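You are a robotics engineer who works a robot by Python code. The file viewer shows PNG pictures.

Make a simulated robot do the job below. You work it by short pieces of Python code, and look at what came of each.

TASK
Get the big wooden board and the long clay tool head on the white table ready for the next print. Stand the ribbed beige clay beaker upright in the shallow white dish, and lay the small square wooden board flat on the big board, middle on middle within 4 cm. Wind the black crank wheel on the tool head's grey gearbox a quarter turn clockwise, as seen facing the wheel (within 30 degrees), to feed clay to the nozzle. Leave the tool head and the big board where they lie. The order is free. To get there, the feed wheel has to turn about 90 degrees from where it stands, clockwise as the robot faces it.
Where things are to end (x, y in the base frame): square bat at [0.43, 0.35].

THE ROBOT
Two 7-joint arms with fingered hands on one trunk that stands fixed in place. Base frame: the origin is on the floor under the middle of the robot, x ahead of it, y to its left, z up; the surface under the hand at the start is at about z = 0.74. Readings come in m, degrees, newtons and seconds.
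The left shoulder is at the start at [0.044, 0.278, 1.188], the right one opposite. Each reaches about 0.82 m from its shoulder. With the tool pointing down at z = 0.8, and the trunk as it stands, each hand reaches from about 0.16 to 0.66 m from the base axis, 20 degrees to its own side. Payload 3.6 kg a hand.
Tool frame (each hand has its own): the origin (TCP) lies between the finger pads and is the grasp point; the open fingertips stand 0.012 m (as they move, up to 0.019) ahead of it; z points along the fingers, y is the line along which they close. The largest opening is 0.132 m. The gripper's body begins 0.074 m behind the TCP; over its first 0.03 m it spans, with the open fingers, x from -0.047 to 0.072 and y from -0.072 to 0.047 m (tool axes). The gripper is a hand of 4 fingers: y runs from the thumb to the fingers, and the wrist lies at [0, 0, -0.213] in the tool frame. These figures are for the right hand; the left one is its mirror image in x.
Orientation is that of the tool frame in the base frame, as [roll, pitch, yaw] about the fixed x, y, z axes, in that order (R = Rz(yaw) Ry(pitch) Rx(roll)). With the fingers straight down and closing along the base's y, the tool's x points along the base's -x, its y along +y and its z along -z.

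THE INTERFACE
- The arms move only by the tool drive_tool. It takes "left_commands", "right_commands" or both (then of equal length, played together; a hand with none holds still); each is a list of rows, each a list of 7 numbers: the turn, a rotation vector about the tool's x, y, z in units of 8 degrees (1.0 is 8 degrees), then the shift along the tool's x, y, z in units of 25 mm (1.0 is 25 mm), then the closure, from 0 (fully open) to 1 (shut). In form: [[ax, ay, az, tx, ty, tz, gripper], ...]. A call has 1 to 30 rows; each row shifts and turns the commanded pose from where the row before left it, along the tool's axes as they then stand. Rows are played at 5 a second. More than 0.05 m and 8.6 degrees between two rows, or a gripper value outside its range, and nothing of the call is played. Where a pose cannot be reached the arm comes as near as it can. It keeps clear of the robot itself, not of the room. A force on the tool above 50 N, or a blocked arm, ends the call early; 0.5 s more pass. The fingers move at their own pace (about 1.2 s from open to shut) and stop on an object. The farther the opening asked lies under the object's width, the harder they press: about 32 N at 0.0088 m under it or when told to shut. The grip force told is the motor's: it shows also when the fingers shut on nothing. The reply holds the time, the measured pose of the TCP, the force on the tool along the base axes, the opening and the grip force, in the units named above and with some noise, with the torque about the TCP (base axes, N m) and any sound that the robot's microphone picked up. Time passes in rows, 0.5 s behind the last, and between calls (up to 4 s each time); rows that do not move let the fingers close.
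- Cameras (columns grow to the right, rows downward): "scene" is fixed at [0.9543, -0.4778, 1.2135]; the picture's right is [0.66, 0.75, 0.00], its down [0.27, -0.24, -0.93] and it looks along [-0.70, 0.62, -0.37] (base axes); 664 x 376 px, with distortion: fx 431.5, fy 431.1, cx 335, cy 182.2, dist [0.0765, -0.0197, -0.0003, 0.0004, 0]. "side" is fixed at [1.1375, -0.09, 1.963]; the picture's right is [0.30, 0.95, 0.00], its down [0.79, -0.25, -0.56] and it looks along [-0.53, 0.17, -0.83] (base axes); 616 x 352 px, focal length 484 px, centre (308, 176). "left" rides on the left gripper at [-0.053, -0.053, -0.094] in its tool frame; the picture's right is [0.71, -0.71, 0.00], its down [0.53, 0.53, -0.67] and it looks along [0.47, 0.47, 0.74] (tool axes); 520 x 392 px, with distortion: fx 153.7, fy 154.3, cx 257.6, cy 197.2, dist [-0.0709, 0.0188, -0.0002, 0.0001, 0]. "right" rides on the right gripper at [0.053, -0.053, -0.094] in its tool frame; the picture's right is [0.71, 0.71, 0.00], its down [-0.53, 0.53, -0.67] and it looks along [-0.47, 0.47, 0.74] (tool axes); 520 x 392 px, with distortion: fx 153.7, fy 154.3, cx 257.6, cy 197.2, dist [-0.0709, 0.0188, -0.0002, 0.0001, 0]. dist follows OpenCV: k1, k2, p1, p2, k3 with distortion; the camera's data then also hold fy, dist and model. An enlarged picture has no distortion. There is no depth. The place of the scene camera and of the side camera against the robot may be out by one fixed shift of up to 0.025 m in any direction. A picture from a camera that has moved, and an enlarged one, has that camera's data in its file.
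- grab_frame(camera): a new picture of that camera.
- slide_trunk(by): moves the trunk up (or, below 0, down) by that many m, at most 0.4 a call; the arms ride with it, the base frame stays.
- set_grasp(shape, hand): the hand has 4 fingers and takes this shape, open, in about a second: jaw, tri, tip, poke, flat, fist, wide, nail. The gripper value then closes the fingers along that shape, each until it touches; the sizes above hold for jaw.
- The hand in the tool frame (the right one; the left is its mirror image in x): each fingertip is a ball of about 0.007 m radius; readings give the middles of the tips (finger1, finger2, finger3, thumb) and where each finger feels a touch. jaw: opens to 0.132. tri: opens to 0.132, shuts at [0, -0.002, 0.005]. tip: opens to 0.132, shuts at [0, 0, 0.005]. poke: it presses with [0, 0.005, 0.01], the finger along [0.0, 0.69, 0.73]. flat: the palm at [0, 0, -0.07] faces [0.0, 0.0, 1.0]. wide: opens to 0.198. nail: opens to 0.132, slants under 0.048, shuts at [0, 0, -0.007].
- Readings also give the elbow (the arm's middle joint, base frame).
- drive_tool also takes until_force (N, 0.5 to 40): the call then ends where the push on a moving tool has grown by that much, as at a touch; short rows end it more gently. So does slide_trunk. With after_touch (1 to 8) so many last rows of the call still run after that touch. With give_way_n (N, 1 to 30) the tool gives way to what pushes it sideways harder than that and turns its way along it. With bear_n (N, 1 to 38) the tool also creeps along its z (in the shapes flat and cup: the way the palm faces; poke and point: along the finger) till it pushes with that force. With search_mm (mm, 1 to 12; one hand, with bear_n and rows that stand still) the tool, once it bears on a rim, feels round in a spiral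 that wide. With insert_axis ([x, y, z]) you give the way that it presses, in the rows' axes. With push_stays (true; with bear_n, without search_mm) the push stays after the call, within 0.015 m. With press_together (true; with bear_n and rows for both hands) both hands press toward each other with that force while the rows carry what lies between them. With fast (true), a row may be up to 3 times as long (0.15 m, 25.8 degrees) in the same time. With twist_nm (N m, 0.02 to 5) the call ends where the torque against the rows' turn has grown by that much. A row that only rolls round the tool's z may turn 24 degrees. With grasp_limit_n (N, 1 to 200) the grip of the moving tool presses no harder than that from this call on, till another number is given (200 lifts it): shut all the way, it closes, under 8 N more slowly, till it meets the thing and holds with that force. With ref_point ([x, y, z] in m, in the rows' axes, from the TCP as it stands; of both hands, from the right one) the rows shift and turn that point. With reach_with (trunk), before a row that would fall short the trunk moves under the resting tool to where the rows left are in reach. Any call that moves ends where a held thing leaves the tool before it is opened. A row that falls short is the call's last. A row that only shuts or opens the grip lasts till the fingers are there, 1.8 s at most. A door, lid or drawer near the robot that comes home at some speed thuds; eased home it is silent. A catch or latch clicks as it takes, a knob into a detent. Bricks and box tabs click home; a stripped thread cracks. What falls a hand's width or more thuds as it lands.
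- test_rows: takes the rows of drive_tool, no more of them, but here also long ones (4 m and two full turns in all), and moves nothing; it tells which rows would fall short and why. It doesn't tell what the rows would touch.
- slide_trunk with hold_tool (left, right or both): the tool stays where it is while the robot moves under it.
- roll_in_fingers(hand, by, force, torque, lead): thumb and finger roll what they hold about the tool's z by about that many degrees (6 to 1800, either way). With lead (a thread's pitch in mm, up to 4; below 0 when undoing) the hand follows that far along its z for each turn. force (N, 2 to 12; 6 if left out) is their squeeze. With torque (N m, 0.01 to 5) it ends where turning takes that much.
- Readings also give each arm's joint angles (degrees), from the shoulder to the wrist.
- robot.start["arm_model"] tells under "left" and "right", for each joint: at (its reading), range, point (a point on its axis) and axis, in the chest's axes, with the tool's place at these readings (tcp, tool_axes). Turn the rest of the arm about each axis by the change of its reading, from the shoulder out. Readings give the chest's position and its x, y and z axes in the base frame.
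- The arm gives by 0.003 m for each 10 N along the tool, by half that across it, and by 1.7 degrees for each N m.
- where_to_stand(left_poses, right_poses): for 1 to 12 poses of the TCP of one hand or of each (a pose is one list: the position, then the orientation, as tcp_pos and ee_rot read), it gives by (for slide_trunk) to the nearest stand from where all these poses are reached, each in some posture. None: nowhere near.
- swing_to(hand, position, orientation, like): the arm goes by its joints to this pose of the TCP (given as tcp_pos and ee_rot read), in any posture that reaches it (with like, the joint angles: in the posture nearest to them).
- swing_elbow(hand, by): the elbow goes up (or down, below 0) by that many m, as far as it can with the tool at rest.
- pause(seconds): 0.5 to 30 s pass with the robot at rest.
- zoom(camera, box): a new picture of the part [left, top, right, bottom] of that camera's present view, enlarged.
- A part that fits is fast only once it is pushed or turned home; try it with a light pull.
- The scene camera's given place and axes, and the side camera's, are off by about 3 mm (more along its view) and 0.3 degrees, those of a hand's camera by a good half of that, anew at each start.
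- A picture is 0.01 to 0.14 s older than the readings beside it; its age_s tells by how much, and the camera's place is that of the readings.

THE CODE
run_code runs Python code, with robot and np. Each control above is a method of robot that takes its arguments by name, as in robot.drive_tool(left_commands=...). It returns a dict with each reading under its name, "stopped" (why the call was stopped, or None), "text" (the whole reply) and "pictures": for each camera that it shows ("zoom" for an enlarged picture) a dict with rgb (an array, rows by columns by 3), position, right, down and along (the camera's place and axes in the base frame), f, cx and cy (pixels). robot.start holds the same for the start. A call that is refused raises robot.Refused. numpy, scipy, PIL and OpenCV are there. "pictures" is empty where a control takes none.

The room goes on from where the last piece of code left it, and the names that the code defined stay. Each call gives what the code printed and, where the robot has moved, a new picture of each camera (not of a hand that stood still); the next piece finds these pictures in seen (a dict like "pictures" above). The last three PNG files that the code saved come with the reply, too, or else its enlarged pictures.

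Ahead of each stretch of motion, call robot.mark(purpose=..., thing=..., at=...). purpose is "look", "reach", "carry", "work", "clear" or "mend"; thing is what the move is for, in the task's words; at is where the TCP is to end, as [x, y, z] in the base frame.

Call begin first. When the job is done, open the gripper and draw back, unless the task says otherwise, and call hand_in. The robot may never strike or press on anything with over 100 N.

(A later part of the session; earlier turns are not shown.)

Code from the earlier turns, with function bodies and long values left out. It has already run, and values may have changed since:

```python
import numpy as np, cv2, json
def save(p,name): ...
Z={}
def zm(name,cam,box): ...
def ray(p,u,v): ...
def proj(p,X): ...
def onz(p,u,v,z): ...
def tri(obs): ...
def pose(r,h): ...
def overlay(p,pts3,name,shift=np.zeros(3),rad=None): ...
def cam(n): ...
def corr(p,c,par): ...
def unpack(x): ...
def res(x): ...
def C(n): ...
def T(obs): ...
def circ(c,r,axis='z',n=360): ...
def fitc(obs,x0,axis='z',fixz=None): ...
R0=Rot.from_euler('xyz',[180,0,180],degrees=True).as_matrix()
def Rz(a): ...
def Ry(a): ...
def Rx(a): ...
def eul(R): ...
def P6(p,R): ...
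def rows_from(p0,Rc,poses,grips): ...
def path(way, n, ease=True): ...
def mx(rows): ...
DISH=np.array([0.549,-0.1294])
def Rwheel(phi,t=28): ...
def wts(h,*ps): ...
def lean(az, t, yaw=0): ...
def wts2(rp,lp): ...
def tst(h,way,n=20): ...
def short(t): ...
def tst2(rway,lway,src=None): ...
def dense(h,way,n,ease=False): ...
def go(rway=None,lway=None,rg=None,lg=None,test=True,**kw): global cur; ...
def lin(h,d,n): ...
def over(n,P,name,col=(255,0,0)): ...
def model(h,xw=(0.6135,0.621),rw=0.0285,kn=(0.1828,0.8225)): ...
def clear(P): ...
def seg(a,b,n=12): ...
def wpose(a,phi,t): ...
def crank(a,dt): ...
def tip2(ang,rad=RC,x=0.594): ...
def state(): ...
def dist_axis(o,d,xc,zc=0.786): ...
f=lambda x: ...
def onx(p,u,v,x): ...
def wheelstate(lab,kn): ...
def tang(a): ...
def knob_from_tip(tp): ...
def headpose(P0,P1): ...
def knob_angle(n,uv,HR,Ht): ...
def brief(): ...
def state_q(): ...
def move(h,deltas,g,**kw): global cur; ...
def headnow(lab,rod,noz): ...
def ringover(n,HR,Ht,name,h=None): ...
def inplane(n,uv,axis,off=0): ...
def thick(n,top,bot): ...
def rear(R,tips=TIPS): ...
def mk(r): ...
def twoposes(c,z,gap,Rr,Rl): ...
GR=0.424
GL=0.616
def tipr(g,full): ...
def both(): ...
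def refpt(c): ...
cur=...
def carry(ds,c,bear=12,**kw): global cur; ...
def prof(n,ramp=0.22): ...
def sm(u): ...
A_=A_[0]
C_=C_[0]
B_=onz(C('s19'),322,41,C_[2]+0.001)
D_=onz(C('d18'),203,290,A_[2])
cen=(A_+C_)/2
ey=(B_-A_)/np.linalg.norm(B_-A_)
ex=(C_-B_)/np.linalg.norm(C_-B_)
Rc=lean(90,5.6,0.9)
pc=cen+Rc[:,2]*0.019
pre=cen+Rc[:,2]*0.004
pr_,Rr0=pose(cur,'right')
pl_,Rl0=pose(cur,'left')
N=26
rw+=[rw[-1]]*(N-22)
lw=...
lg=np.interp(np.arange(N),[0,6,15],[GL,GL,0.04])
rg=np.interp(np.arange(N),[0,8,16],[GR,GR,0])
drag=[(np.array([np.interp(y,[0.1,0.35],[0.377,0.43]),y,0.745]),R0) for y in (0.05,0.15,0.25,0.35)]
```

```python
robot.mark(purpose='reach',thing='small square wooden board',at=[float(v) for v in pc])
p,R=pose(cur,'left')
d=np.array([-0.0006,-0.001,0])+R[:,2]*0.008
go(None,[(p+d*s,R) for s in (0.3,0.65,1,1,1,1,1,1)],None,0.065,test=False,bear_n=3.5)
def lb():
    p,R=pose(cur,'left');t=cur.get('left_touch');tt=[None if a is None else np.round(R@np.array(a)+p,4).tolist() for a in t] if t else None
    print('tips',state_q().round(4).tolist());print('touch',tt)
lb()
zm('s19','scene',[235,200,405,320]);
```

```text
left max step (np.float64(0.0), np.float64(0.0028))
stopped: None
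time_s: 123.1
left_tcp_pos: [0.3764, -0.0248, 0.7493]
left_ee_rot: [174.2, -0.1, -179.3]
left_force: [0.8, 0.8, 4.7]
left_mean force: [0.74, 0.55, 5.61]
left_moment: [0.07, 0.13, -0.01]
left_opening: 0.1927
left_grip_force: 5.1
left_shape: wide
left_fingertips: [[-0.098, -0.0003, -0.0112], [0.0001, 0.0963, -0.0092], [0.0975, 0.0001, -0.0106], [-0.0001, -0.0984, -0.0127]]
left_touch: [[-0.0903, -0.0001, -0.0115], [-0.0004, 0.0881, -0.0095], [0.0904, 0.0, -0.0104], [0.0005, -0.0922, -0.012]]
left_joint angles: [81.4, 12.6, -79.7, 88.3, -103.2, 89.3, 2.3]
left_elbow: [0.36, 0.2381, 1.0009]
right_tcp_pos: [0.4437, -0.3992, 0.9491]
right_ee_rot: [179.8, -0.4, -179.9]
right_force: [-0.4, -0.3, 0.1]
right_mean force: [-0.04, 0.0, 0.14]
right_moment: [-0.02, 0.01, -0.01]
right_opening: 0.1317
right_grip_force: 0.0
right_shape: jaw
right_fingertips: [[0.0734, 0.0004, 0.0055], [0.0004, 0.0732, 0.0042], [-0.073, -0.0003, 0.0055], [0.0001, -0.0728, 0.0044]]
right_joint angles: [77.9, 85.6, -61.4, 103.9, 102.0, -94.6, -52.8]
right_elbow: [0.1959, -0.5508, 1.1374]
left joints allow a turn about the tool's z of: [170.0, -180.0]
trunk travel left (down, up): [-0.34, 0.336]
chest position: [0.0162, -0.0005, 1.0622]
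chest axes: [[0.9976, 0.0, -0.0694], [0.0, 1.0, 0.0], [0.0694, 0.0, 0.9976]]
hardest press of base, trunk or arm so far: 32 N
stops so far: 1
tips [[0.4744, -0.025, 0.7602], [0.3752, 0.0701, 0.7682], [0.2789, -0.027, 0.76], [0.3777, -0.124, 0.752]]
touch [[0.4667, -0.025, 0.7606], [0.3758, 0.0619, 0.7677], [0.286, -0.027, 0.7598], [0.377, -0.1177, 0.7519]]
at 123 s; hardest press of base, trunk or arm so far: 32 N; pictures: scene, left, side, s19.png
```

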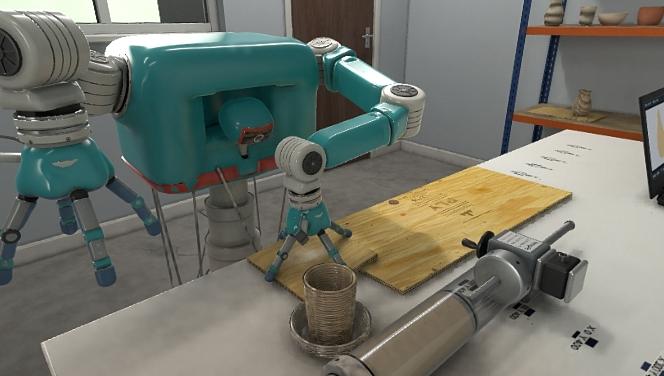

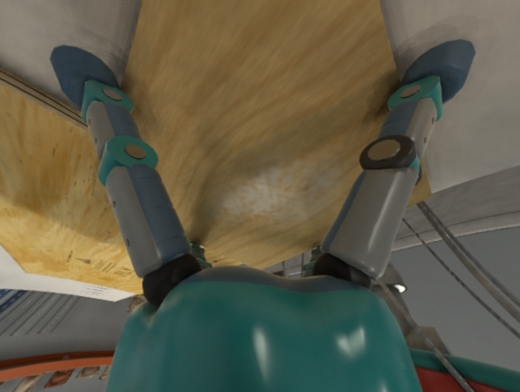

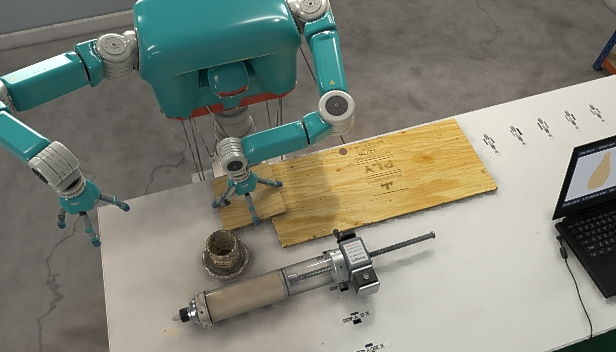

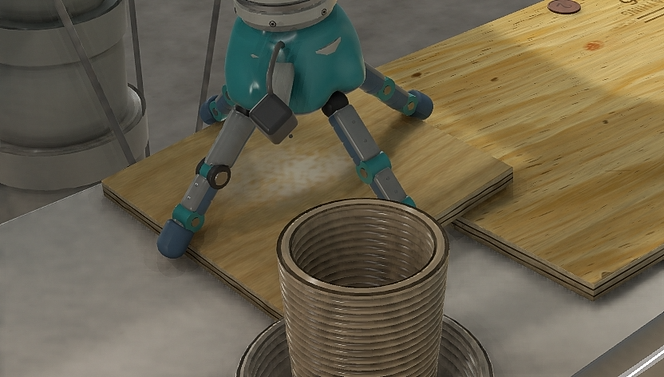

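```python
robot.mark(purpose='carry',thing='small square wooden board',at=[0.43,0.35,0.752])
p,R=pose(cur,'left');ctool=np.array([0,0,-0.0108]);c0=p+R@ctool;print(c0)
lw=[]
for s in prof(15,0.2):
    a=0.10*s;tilt=np.interp(a,[0,0.032,0.04,0.075],[5.8,6.8,6.8,0]);Q=lean(90,tilt,0.7)
    c=c0+[0.018*sm((a-0.04)/0.1)/sm(0.6),a,0.0035*min(1,a/0.035)];lw.append((c-Q@ctool,Q))
go(None,lw,None,0.065,bear_n=4);lb()
zm('s19','scene',[270,160,470,310]);zm('d5b','side',[240,105,510,260]);
```

```text
[ 0.3764 -0.0259  0.76  ]
left max step (np.float64(1.5), np.float64(0.0084))
stopped: None
time_s: 126.6
left_tcp_pos: [0.3941, 0.0704, 0.7531]
left_ee_rot: [-179.3, 0.2, -179.4]
left_force: [-0.5, -1.6, 3.5]
left_moment: [-0.16, -0.06, -0.06]
left_opening: 0.1896
left_grip_force: 4.9
left_shape: wide
left_fingertips: [[-0.097, -0.0003, -0.0096], [0.0003, 0.0948, -0.0088], [0.0975, 0.0001, -0.0106], [-0.0001, -0.0984, -0.0127]]
left_touch: [[-0.0894, 0.0003, -0.0087], [0.0003, 0.0848, -0.0109], [0.0918, -0.0009, -0.01], [-0.0001, -0.0942, -0.0078]]
left_joint angles: [75.6, 33.6, -77.8, 105.6, -104.5, 83.2, -2.3]
left_elbow: [0.3498, 0.3544, 1.0077]
right_tcp_pos: [0.4436, -0.3994, 0.949]
right_ee_rot: [179.8, -0.4, -179.9]
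right_force: [-1.2, -0.3, -0.7]
right_moment: [0.03, 0.06, 0.03]
right_opening: 0.1317
right_grip_force: 0.0
right_shape: jaw
right_fingertips: [[0.0734, 0.0004, 0.0055], [0.0004, 0.0732, 0.0042], [-0.073, -0.0003, 0.0055], [0.0001, -0.0728, 0.0044]]
right_joint angles: [77.9, 85.6, -61.4, 103.9, 102.0, -94.6, -52.8]
right_elbow: [0.1959, -0.5508, 1.1374]
left joints allow a turn about the tool's z of: [170.0, -190.0]
trunk travel left (down, up): [-0.34, 0.336]
chest position: [0.0161, -0.0007, 1.0622]
chest axes: [[0.9976, 0.0, -0.0693], [0.0, 1.0, 0.0002], [0.0693, -0.0002, 0.9976]]
hardest press of base, trunk or arm so far: 32 N
stops so far: 1
tips [[0.4911, 0.0712, 0.763], [0.3928, 0.1653, 0.7607], [0.2966, 0.0696, 0.7634], [0.3952, -0.0278, 0.767]]
touch [[0.4835, 0.0717, 0.7621], [0.3929, 0.1553, 0.763], [0.3023, 0.0687, 0.7628], [0.3952, -0.0237, 0.7621]]
at 127 s; hardest press of base, trunk or arm so far: 32 N; pictures: scene, left, side, s19.png, d5b.png
```

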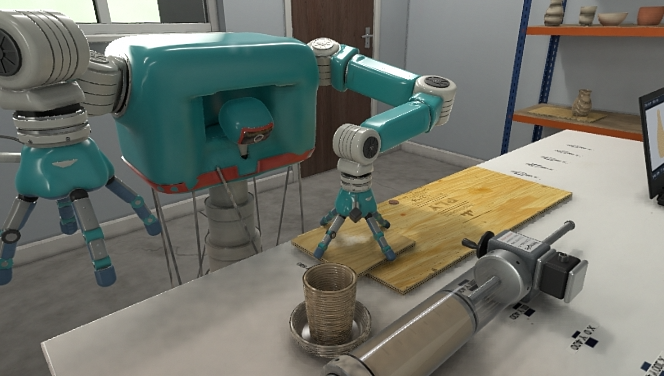

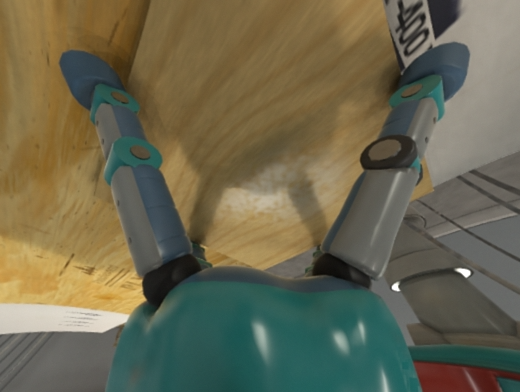

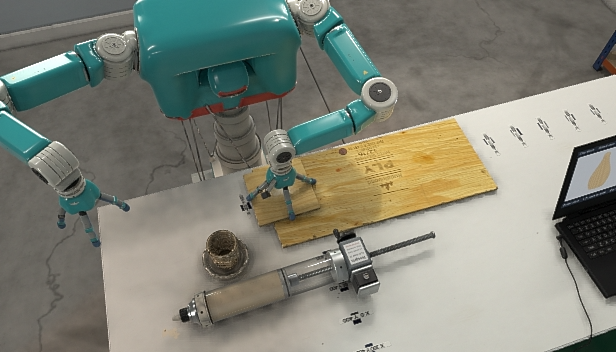

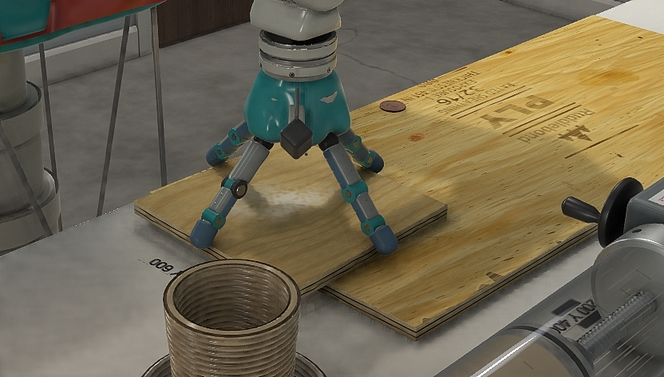

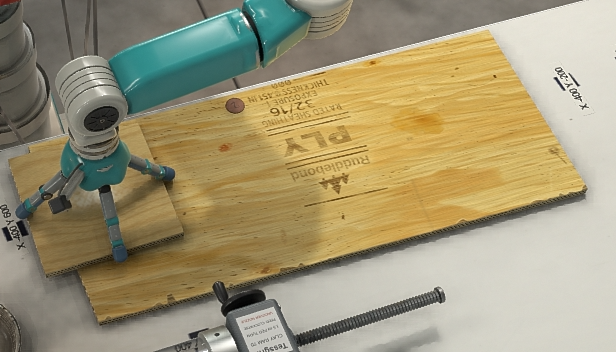

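```python
p,R=pose(cur,'left');c0=p+R@ctool;print(c0)
bc=np.array([0.393,0.066]);D2=np.array([0.43,0.349])-bc
lw=[]
for i,s in enumerate(prof(28,0.2)):
    Q=lean(90,np.interp(i,[-1,2],[-0.7,1.8]),0.6)
    c=c0+[D2[0]*sm(s/0.42),D2[1]*s,0];lw.append((c-Q@ctool,Q))
go(None,lw,None,0.065,bear_n=4.5);lb()
zm('s18','scene',[370,160,560,270]);zm('d5b','side',[240,105,510,260]);
```

```text
[0.3941 0.0705 0.7639]
left max step (np.float64(0.9), np.float64(0.013))
stopped: None
time_s: 132.7
left_tcp_pos: [0.4308, 0.354, 0.7565]
left_ee_rot: [178.4, 0.2, -179.2]
left_force: [-0.5, -1.5, 3.6]
left_moment: [-0.23, 0.05, 0.01]
left_opening: 0.1936
left_grip_force: 5.5
left_shape: wide
left_fingertips: [[-0.0959, -0.0001, -0.0091], [0.0002, 0.0909, -0.0056], [0.096, 0.0003, -0.0086], [-0.0001, -0.0984, -0.0127]]
left_touch: [-, [-0.0005, 0.0834, -0.0037], [0.0898, 0.0005, -0.0067], [-0.0003, -0.0961, -0.0093]]
left_joint angles: [64.5, 74.4, -74.8, 109.2, -98.0, 73.8, -39.2]
left_elbow: [0.2319, 0.5382, 1.0619]
right_tcp_pos: [0.4436, -0.3995, 0.949]
right_ee_rot: [179.8, -0.4, -179.9]
right_force: [0.0, 0.5, -0.2]
right_moment: [-0.01, -0.02, -0.02]
right_opening: 0.1317
right_grip_force: 0.1
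right_shape: jaw
right_fingertips: [[0.0734, 0.0004, 0.0055], [0.0004, 0.0732, 0.0042], [-0.073, -0.0003, 0.0055], [0.0001, -0.0728, 0.0044]]
right_joint angles: [77.9, 85.6, -61.4, 103.9, 102.0, -94.6, -52.8]
right_elbow: [0.1959, -0.5508, 1.1374]
left joints allow a turn about the tool's z of: [130.0, -210.0]
trunk travel left (down, up): [-0.34, 0.336]
chest position: [0.0161, -0.0008, 1.0622]
chest axes: [[0.9976, 0.0, -0.0693], [0.0, 1.0, 0.0004], [0.0693, -0.0004, 0.9976]]
hardest press of base, trunk or arm so far: 32 N
stops so far: 1
tips [[0.5267, 0.355, 0.7659], [0.4293, 0.4447, 0.7646], [0.3348, 0.3527, 0.7648], [0.4322, 0.2553, 0.7664]]
touch [None, [0.4301, 0.4373, 0.7625], [0.341, 0.3531, 0.7629], [0.4324, 0.2577, 0.7631]]
at 133 s; hardest press of base, trunk or arm so far: 32 N; pictures: scene, left, side, s18.png, d5b.png
```

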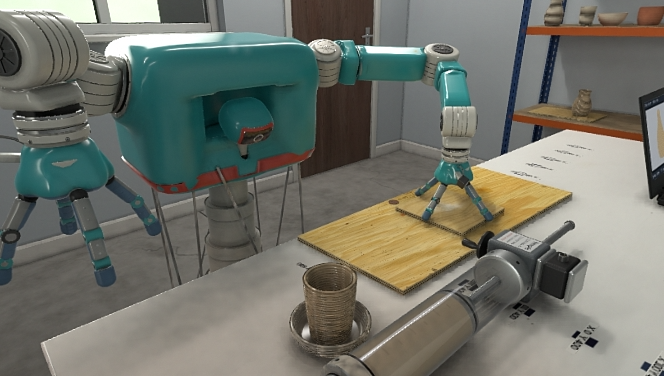

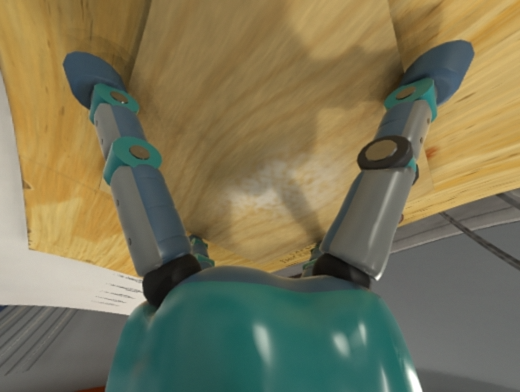

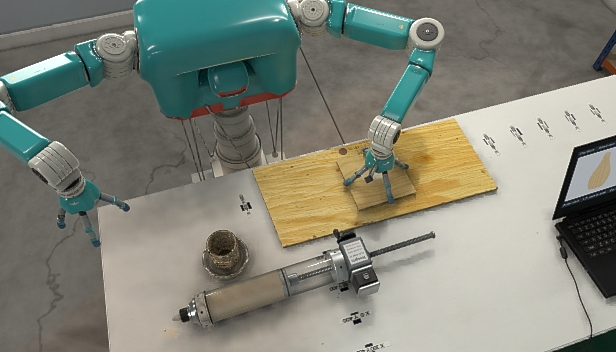

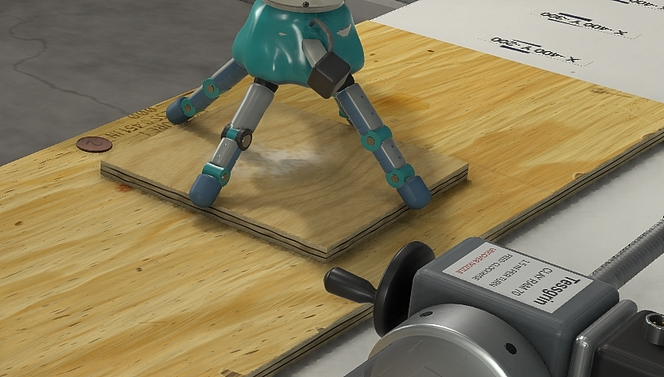

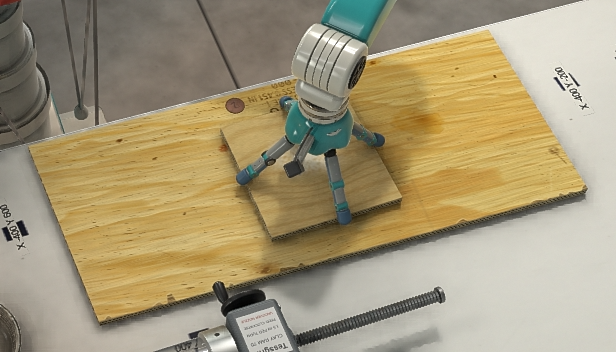

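```python
robot.mark(purpose='clear',thing='small square wooden board',at=[0.41,0.40,0.95])
p,R=pose(cur,'left')
lw=[(p+[0,0,0.001],R)]+dense('left',[(p+[0,0,0.05],R),([0.41,0.40,0.95],R0)],10,ease=True)
go(None,lw,None,0.0)
zm('s18','scene',[370,160,560,270]);zm('d5b','side',[240,105,510,260]);zm('s9','scene',[460,215,530,265]);zm('d15','side',[155,215,455,340])
for n in ('s18','d5b','d15'): save(Z[n],n+'.png')
```

```text
left max step (np.float64(0.4), np.float64(0.025))
stopped: None
time_s: 135.4
left_tcp_pos: [0.4078, 0.4004, 0.9492]
left_ee_rot: [179.5, -0.1, -179.6]
left_force: [0.0, 0.5, -0.4]
left_moment: [-0.07, 0.0, 0.0]
left_opening: 0.1965
left_grip_force: 0.1
left_shape: wide
left_fingertips: [[-0.1026, 0.0003, -0.0164], [-0.0001, 0.1015, -0.0152], [0.1037, -0.0001, -0.0186], [0.0, -0.1038, -0.0179]]
left_joint angles: [77.3, 91.6, -61.8, 112.4, -76.2, 92.5, -49.8]
left_elbow: [0.1691, 0.5613, 1.1463]
right_tcp_pos: [0.4438, -0.3991, 0.9491]
right_ee_rot: [179.8, -0.4, -179.9]
right_force: [0.2, 0.7, 0.7]
right_moment: [0.01, -0.02, 0.01]
right_opening: 0.1317
right_grip_force: 0.0
right_shape: jaw
right_fingertips: [[0.0734, 0.0004, 0.0055], [0.0004, 0.0732, 0.0042], [-0.073, -0.0003, 0.0055], [0.0001, -0.0728, 0.0044]]
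right_joint angles: [77.9, 85.6, -61.4, 103.9, 102.0, -94.6, -52.8]
right_elbow: [0.1959, -0.5508, 1.1374]
left joints allow a turn about the tool's z of: [120.0, -220.0]
trunk travel left (down, up): [-0.34, 0.336]
chest position: [0.0163, -0.0004, 1.0622]
chest axes: [[0.9976, 0.0, -0.0695], [0.0, 1.0, -0.0001], [0.0695, 0.0001, 0.9976]]
hardest press of base, trunk or arm so far: 32 N
stops so far: 1
at 135 s; hardest press of base, trunk or arm so far: 32 N; pictures: scene, left, side, s18.png, d5b.png, d15.png
```

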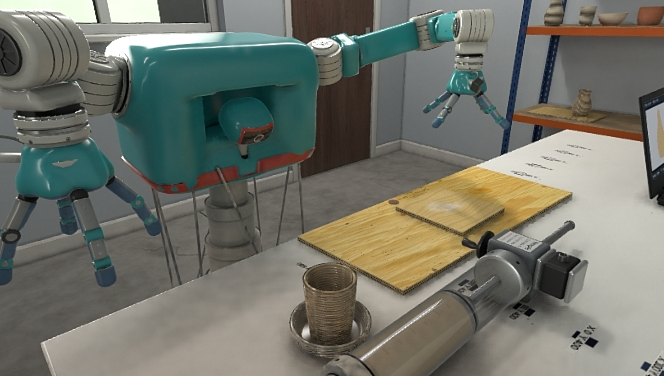

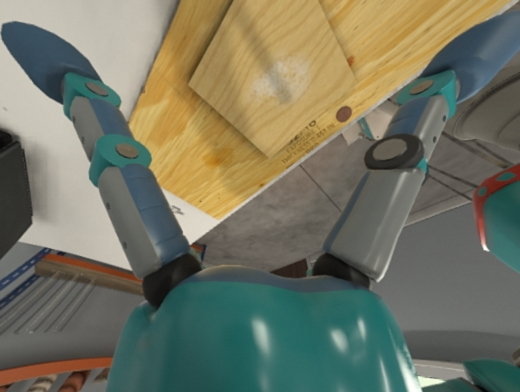

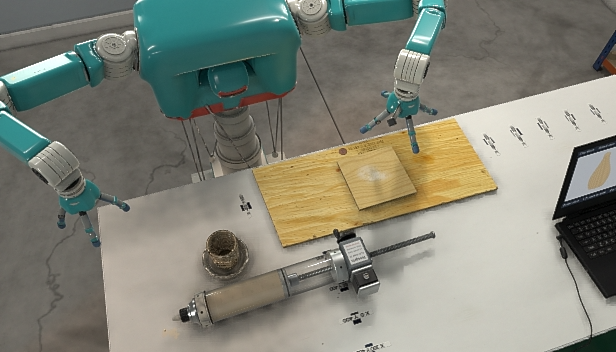

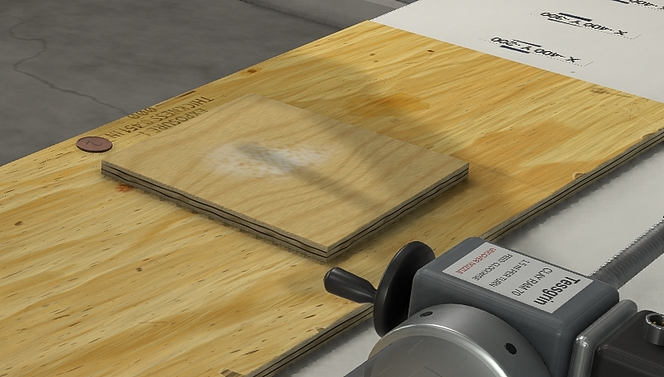

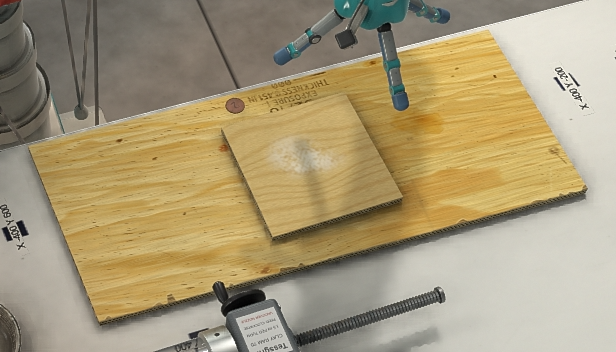

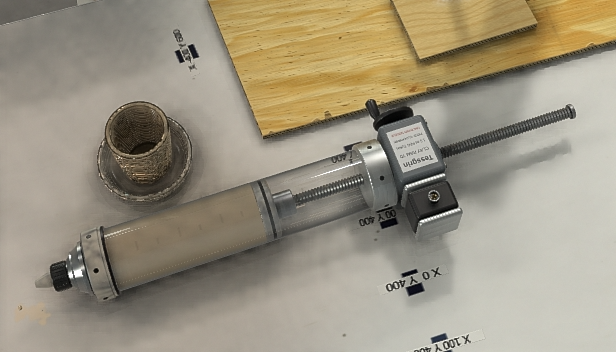

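```python
cs=[T([('s18',*a),('d5b',*b)])[0] for a,b in [((101,162),(221,129)),((256,94),(343,93)),((468,164),(402,196)),((326,250),(272,237))]]
print(np.array(cs),'middle',np.mean(cs,0))
big=np.array([onz(C('d5b'),*uv,0.7525) for uv in [(29,146),(489,30),(586,187),(99,321)]]);print('big middle',big.mean(0))
HR,Ht=headnow((346,184),(571,111),(36,283));print(knob_angle('s9',(92,203),HR,Ht))
ringover('s9',HR,Ht,'o1.png')
zm('s14','scene',[275,250,385,370])
im=over('s14',np.vstack([circ([*DISH,0.7696],0.0606,n=60),circ([*DISH,0.8415],0.0392,n=40)]),'o2.png')
```

```text
[[0.3443 0.2548 0.7627]
 [0.3435 0.4317 0.7667]
 [0.5156 0.439  0.7639]
 [0.5204 0.2599 0.7626]] middle [0.431  0.3464 0.764 ]
big middle [0.4265 0.347  0.7525]
yaw 1.0573042717536048 [-0.0031  0.0021  0.    ] [-0.0081  0.0028  0.    ] [ 0.0049  0.0033 -0.    ]
(array([0.5835, 0.1603, 0.8042]), np.float64(87.18200385668548), np.float64(0.01968305441663917))
at 135 s; hardest press of base, trunk or arm so far: 32 N; pictures: o1.png, s14.png, o2.png
```

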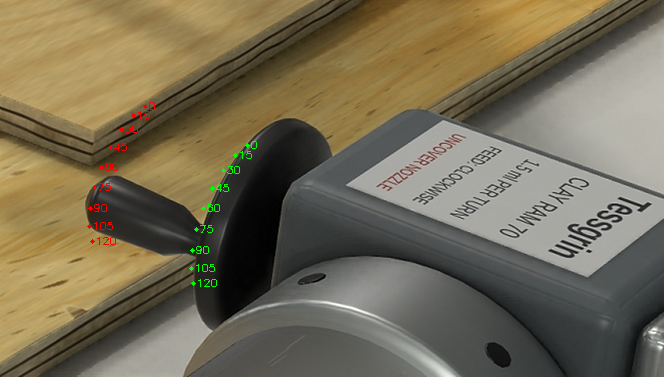

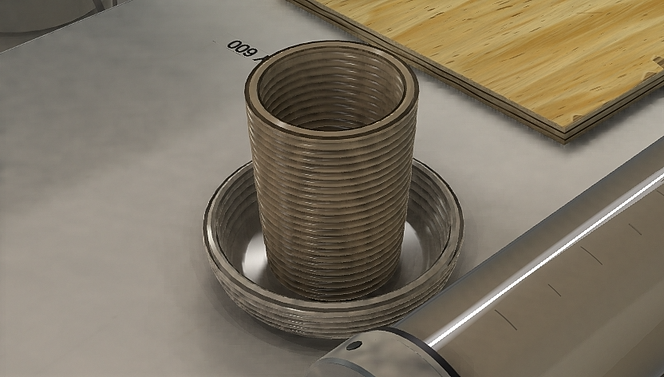

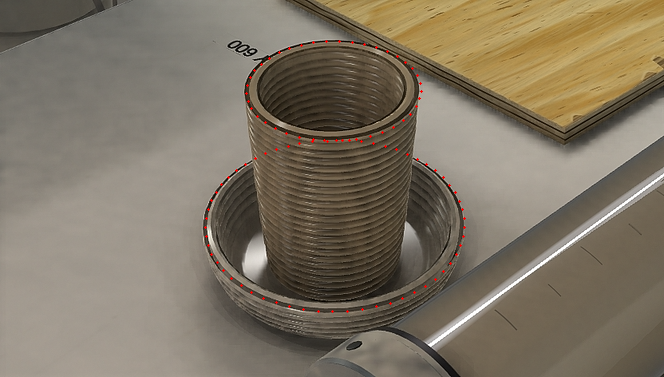

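Request:
hand_in()

```text
Handed in.
```

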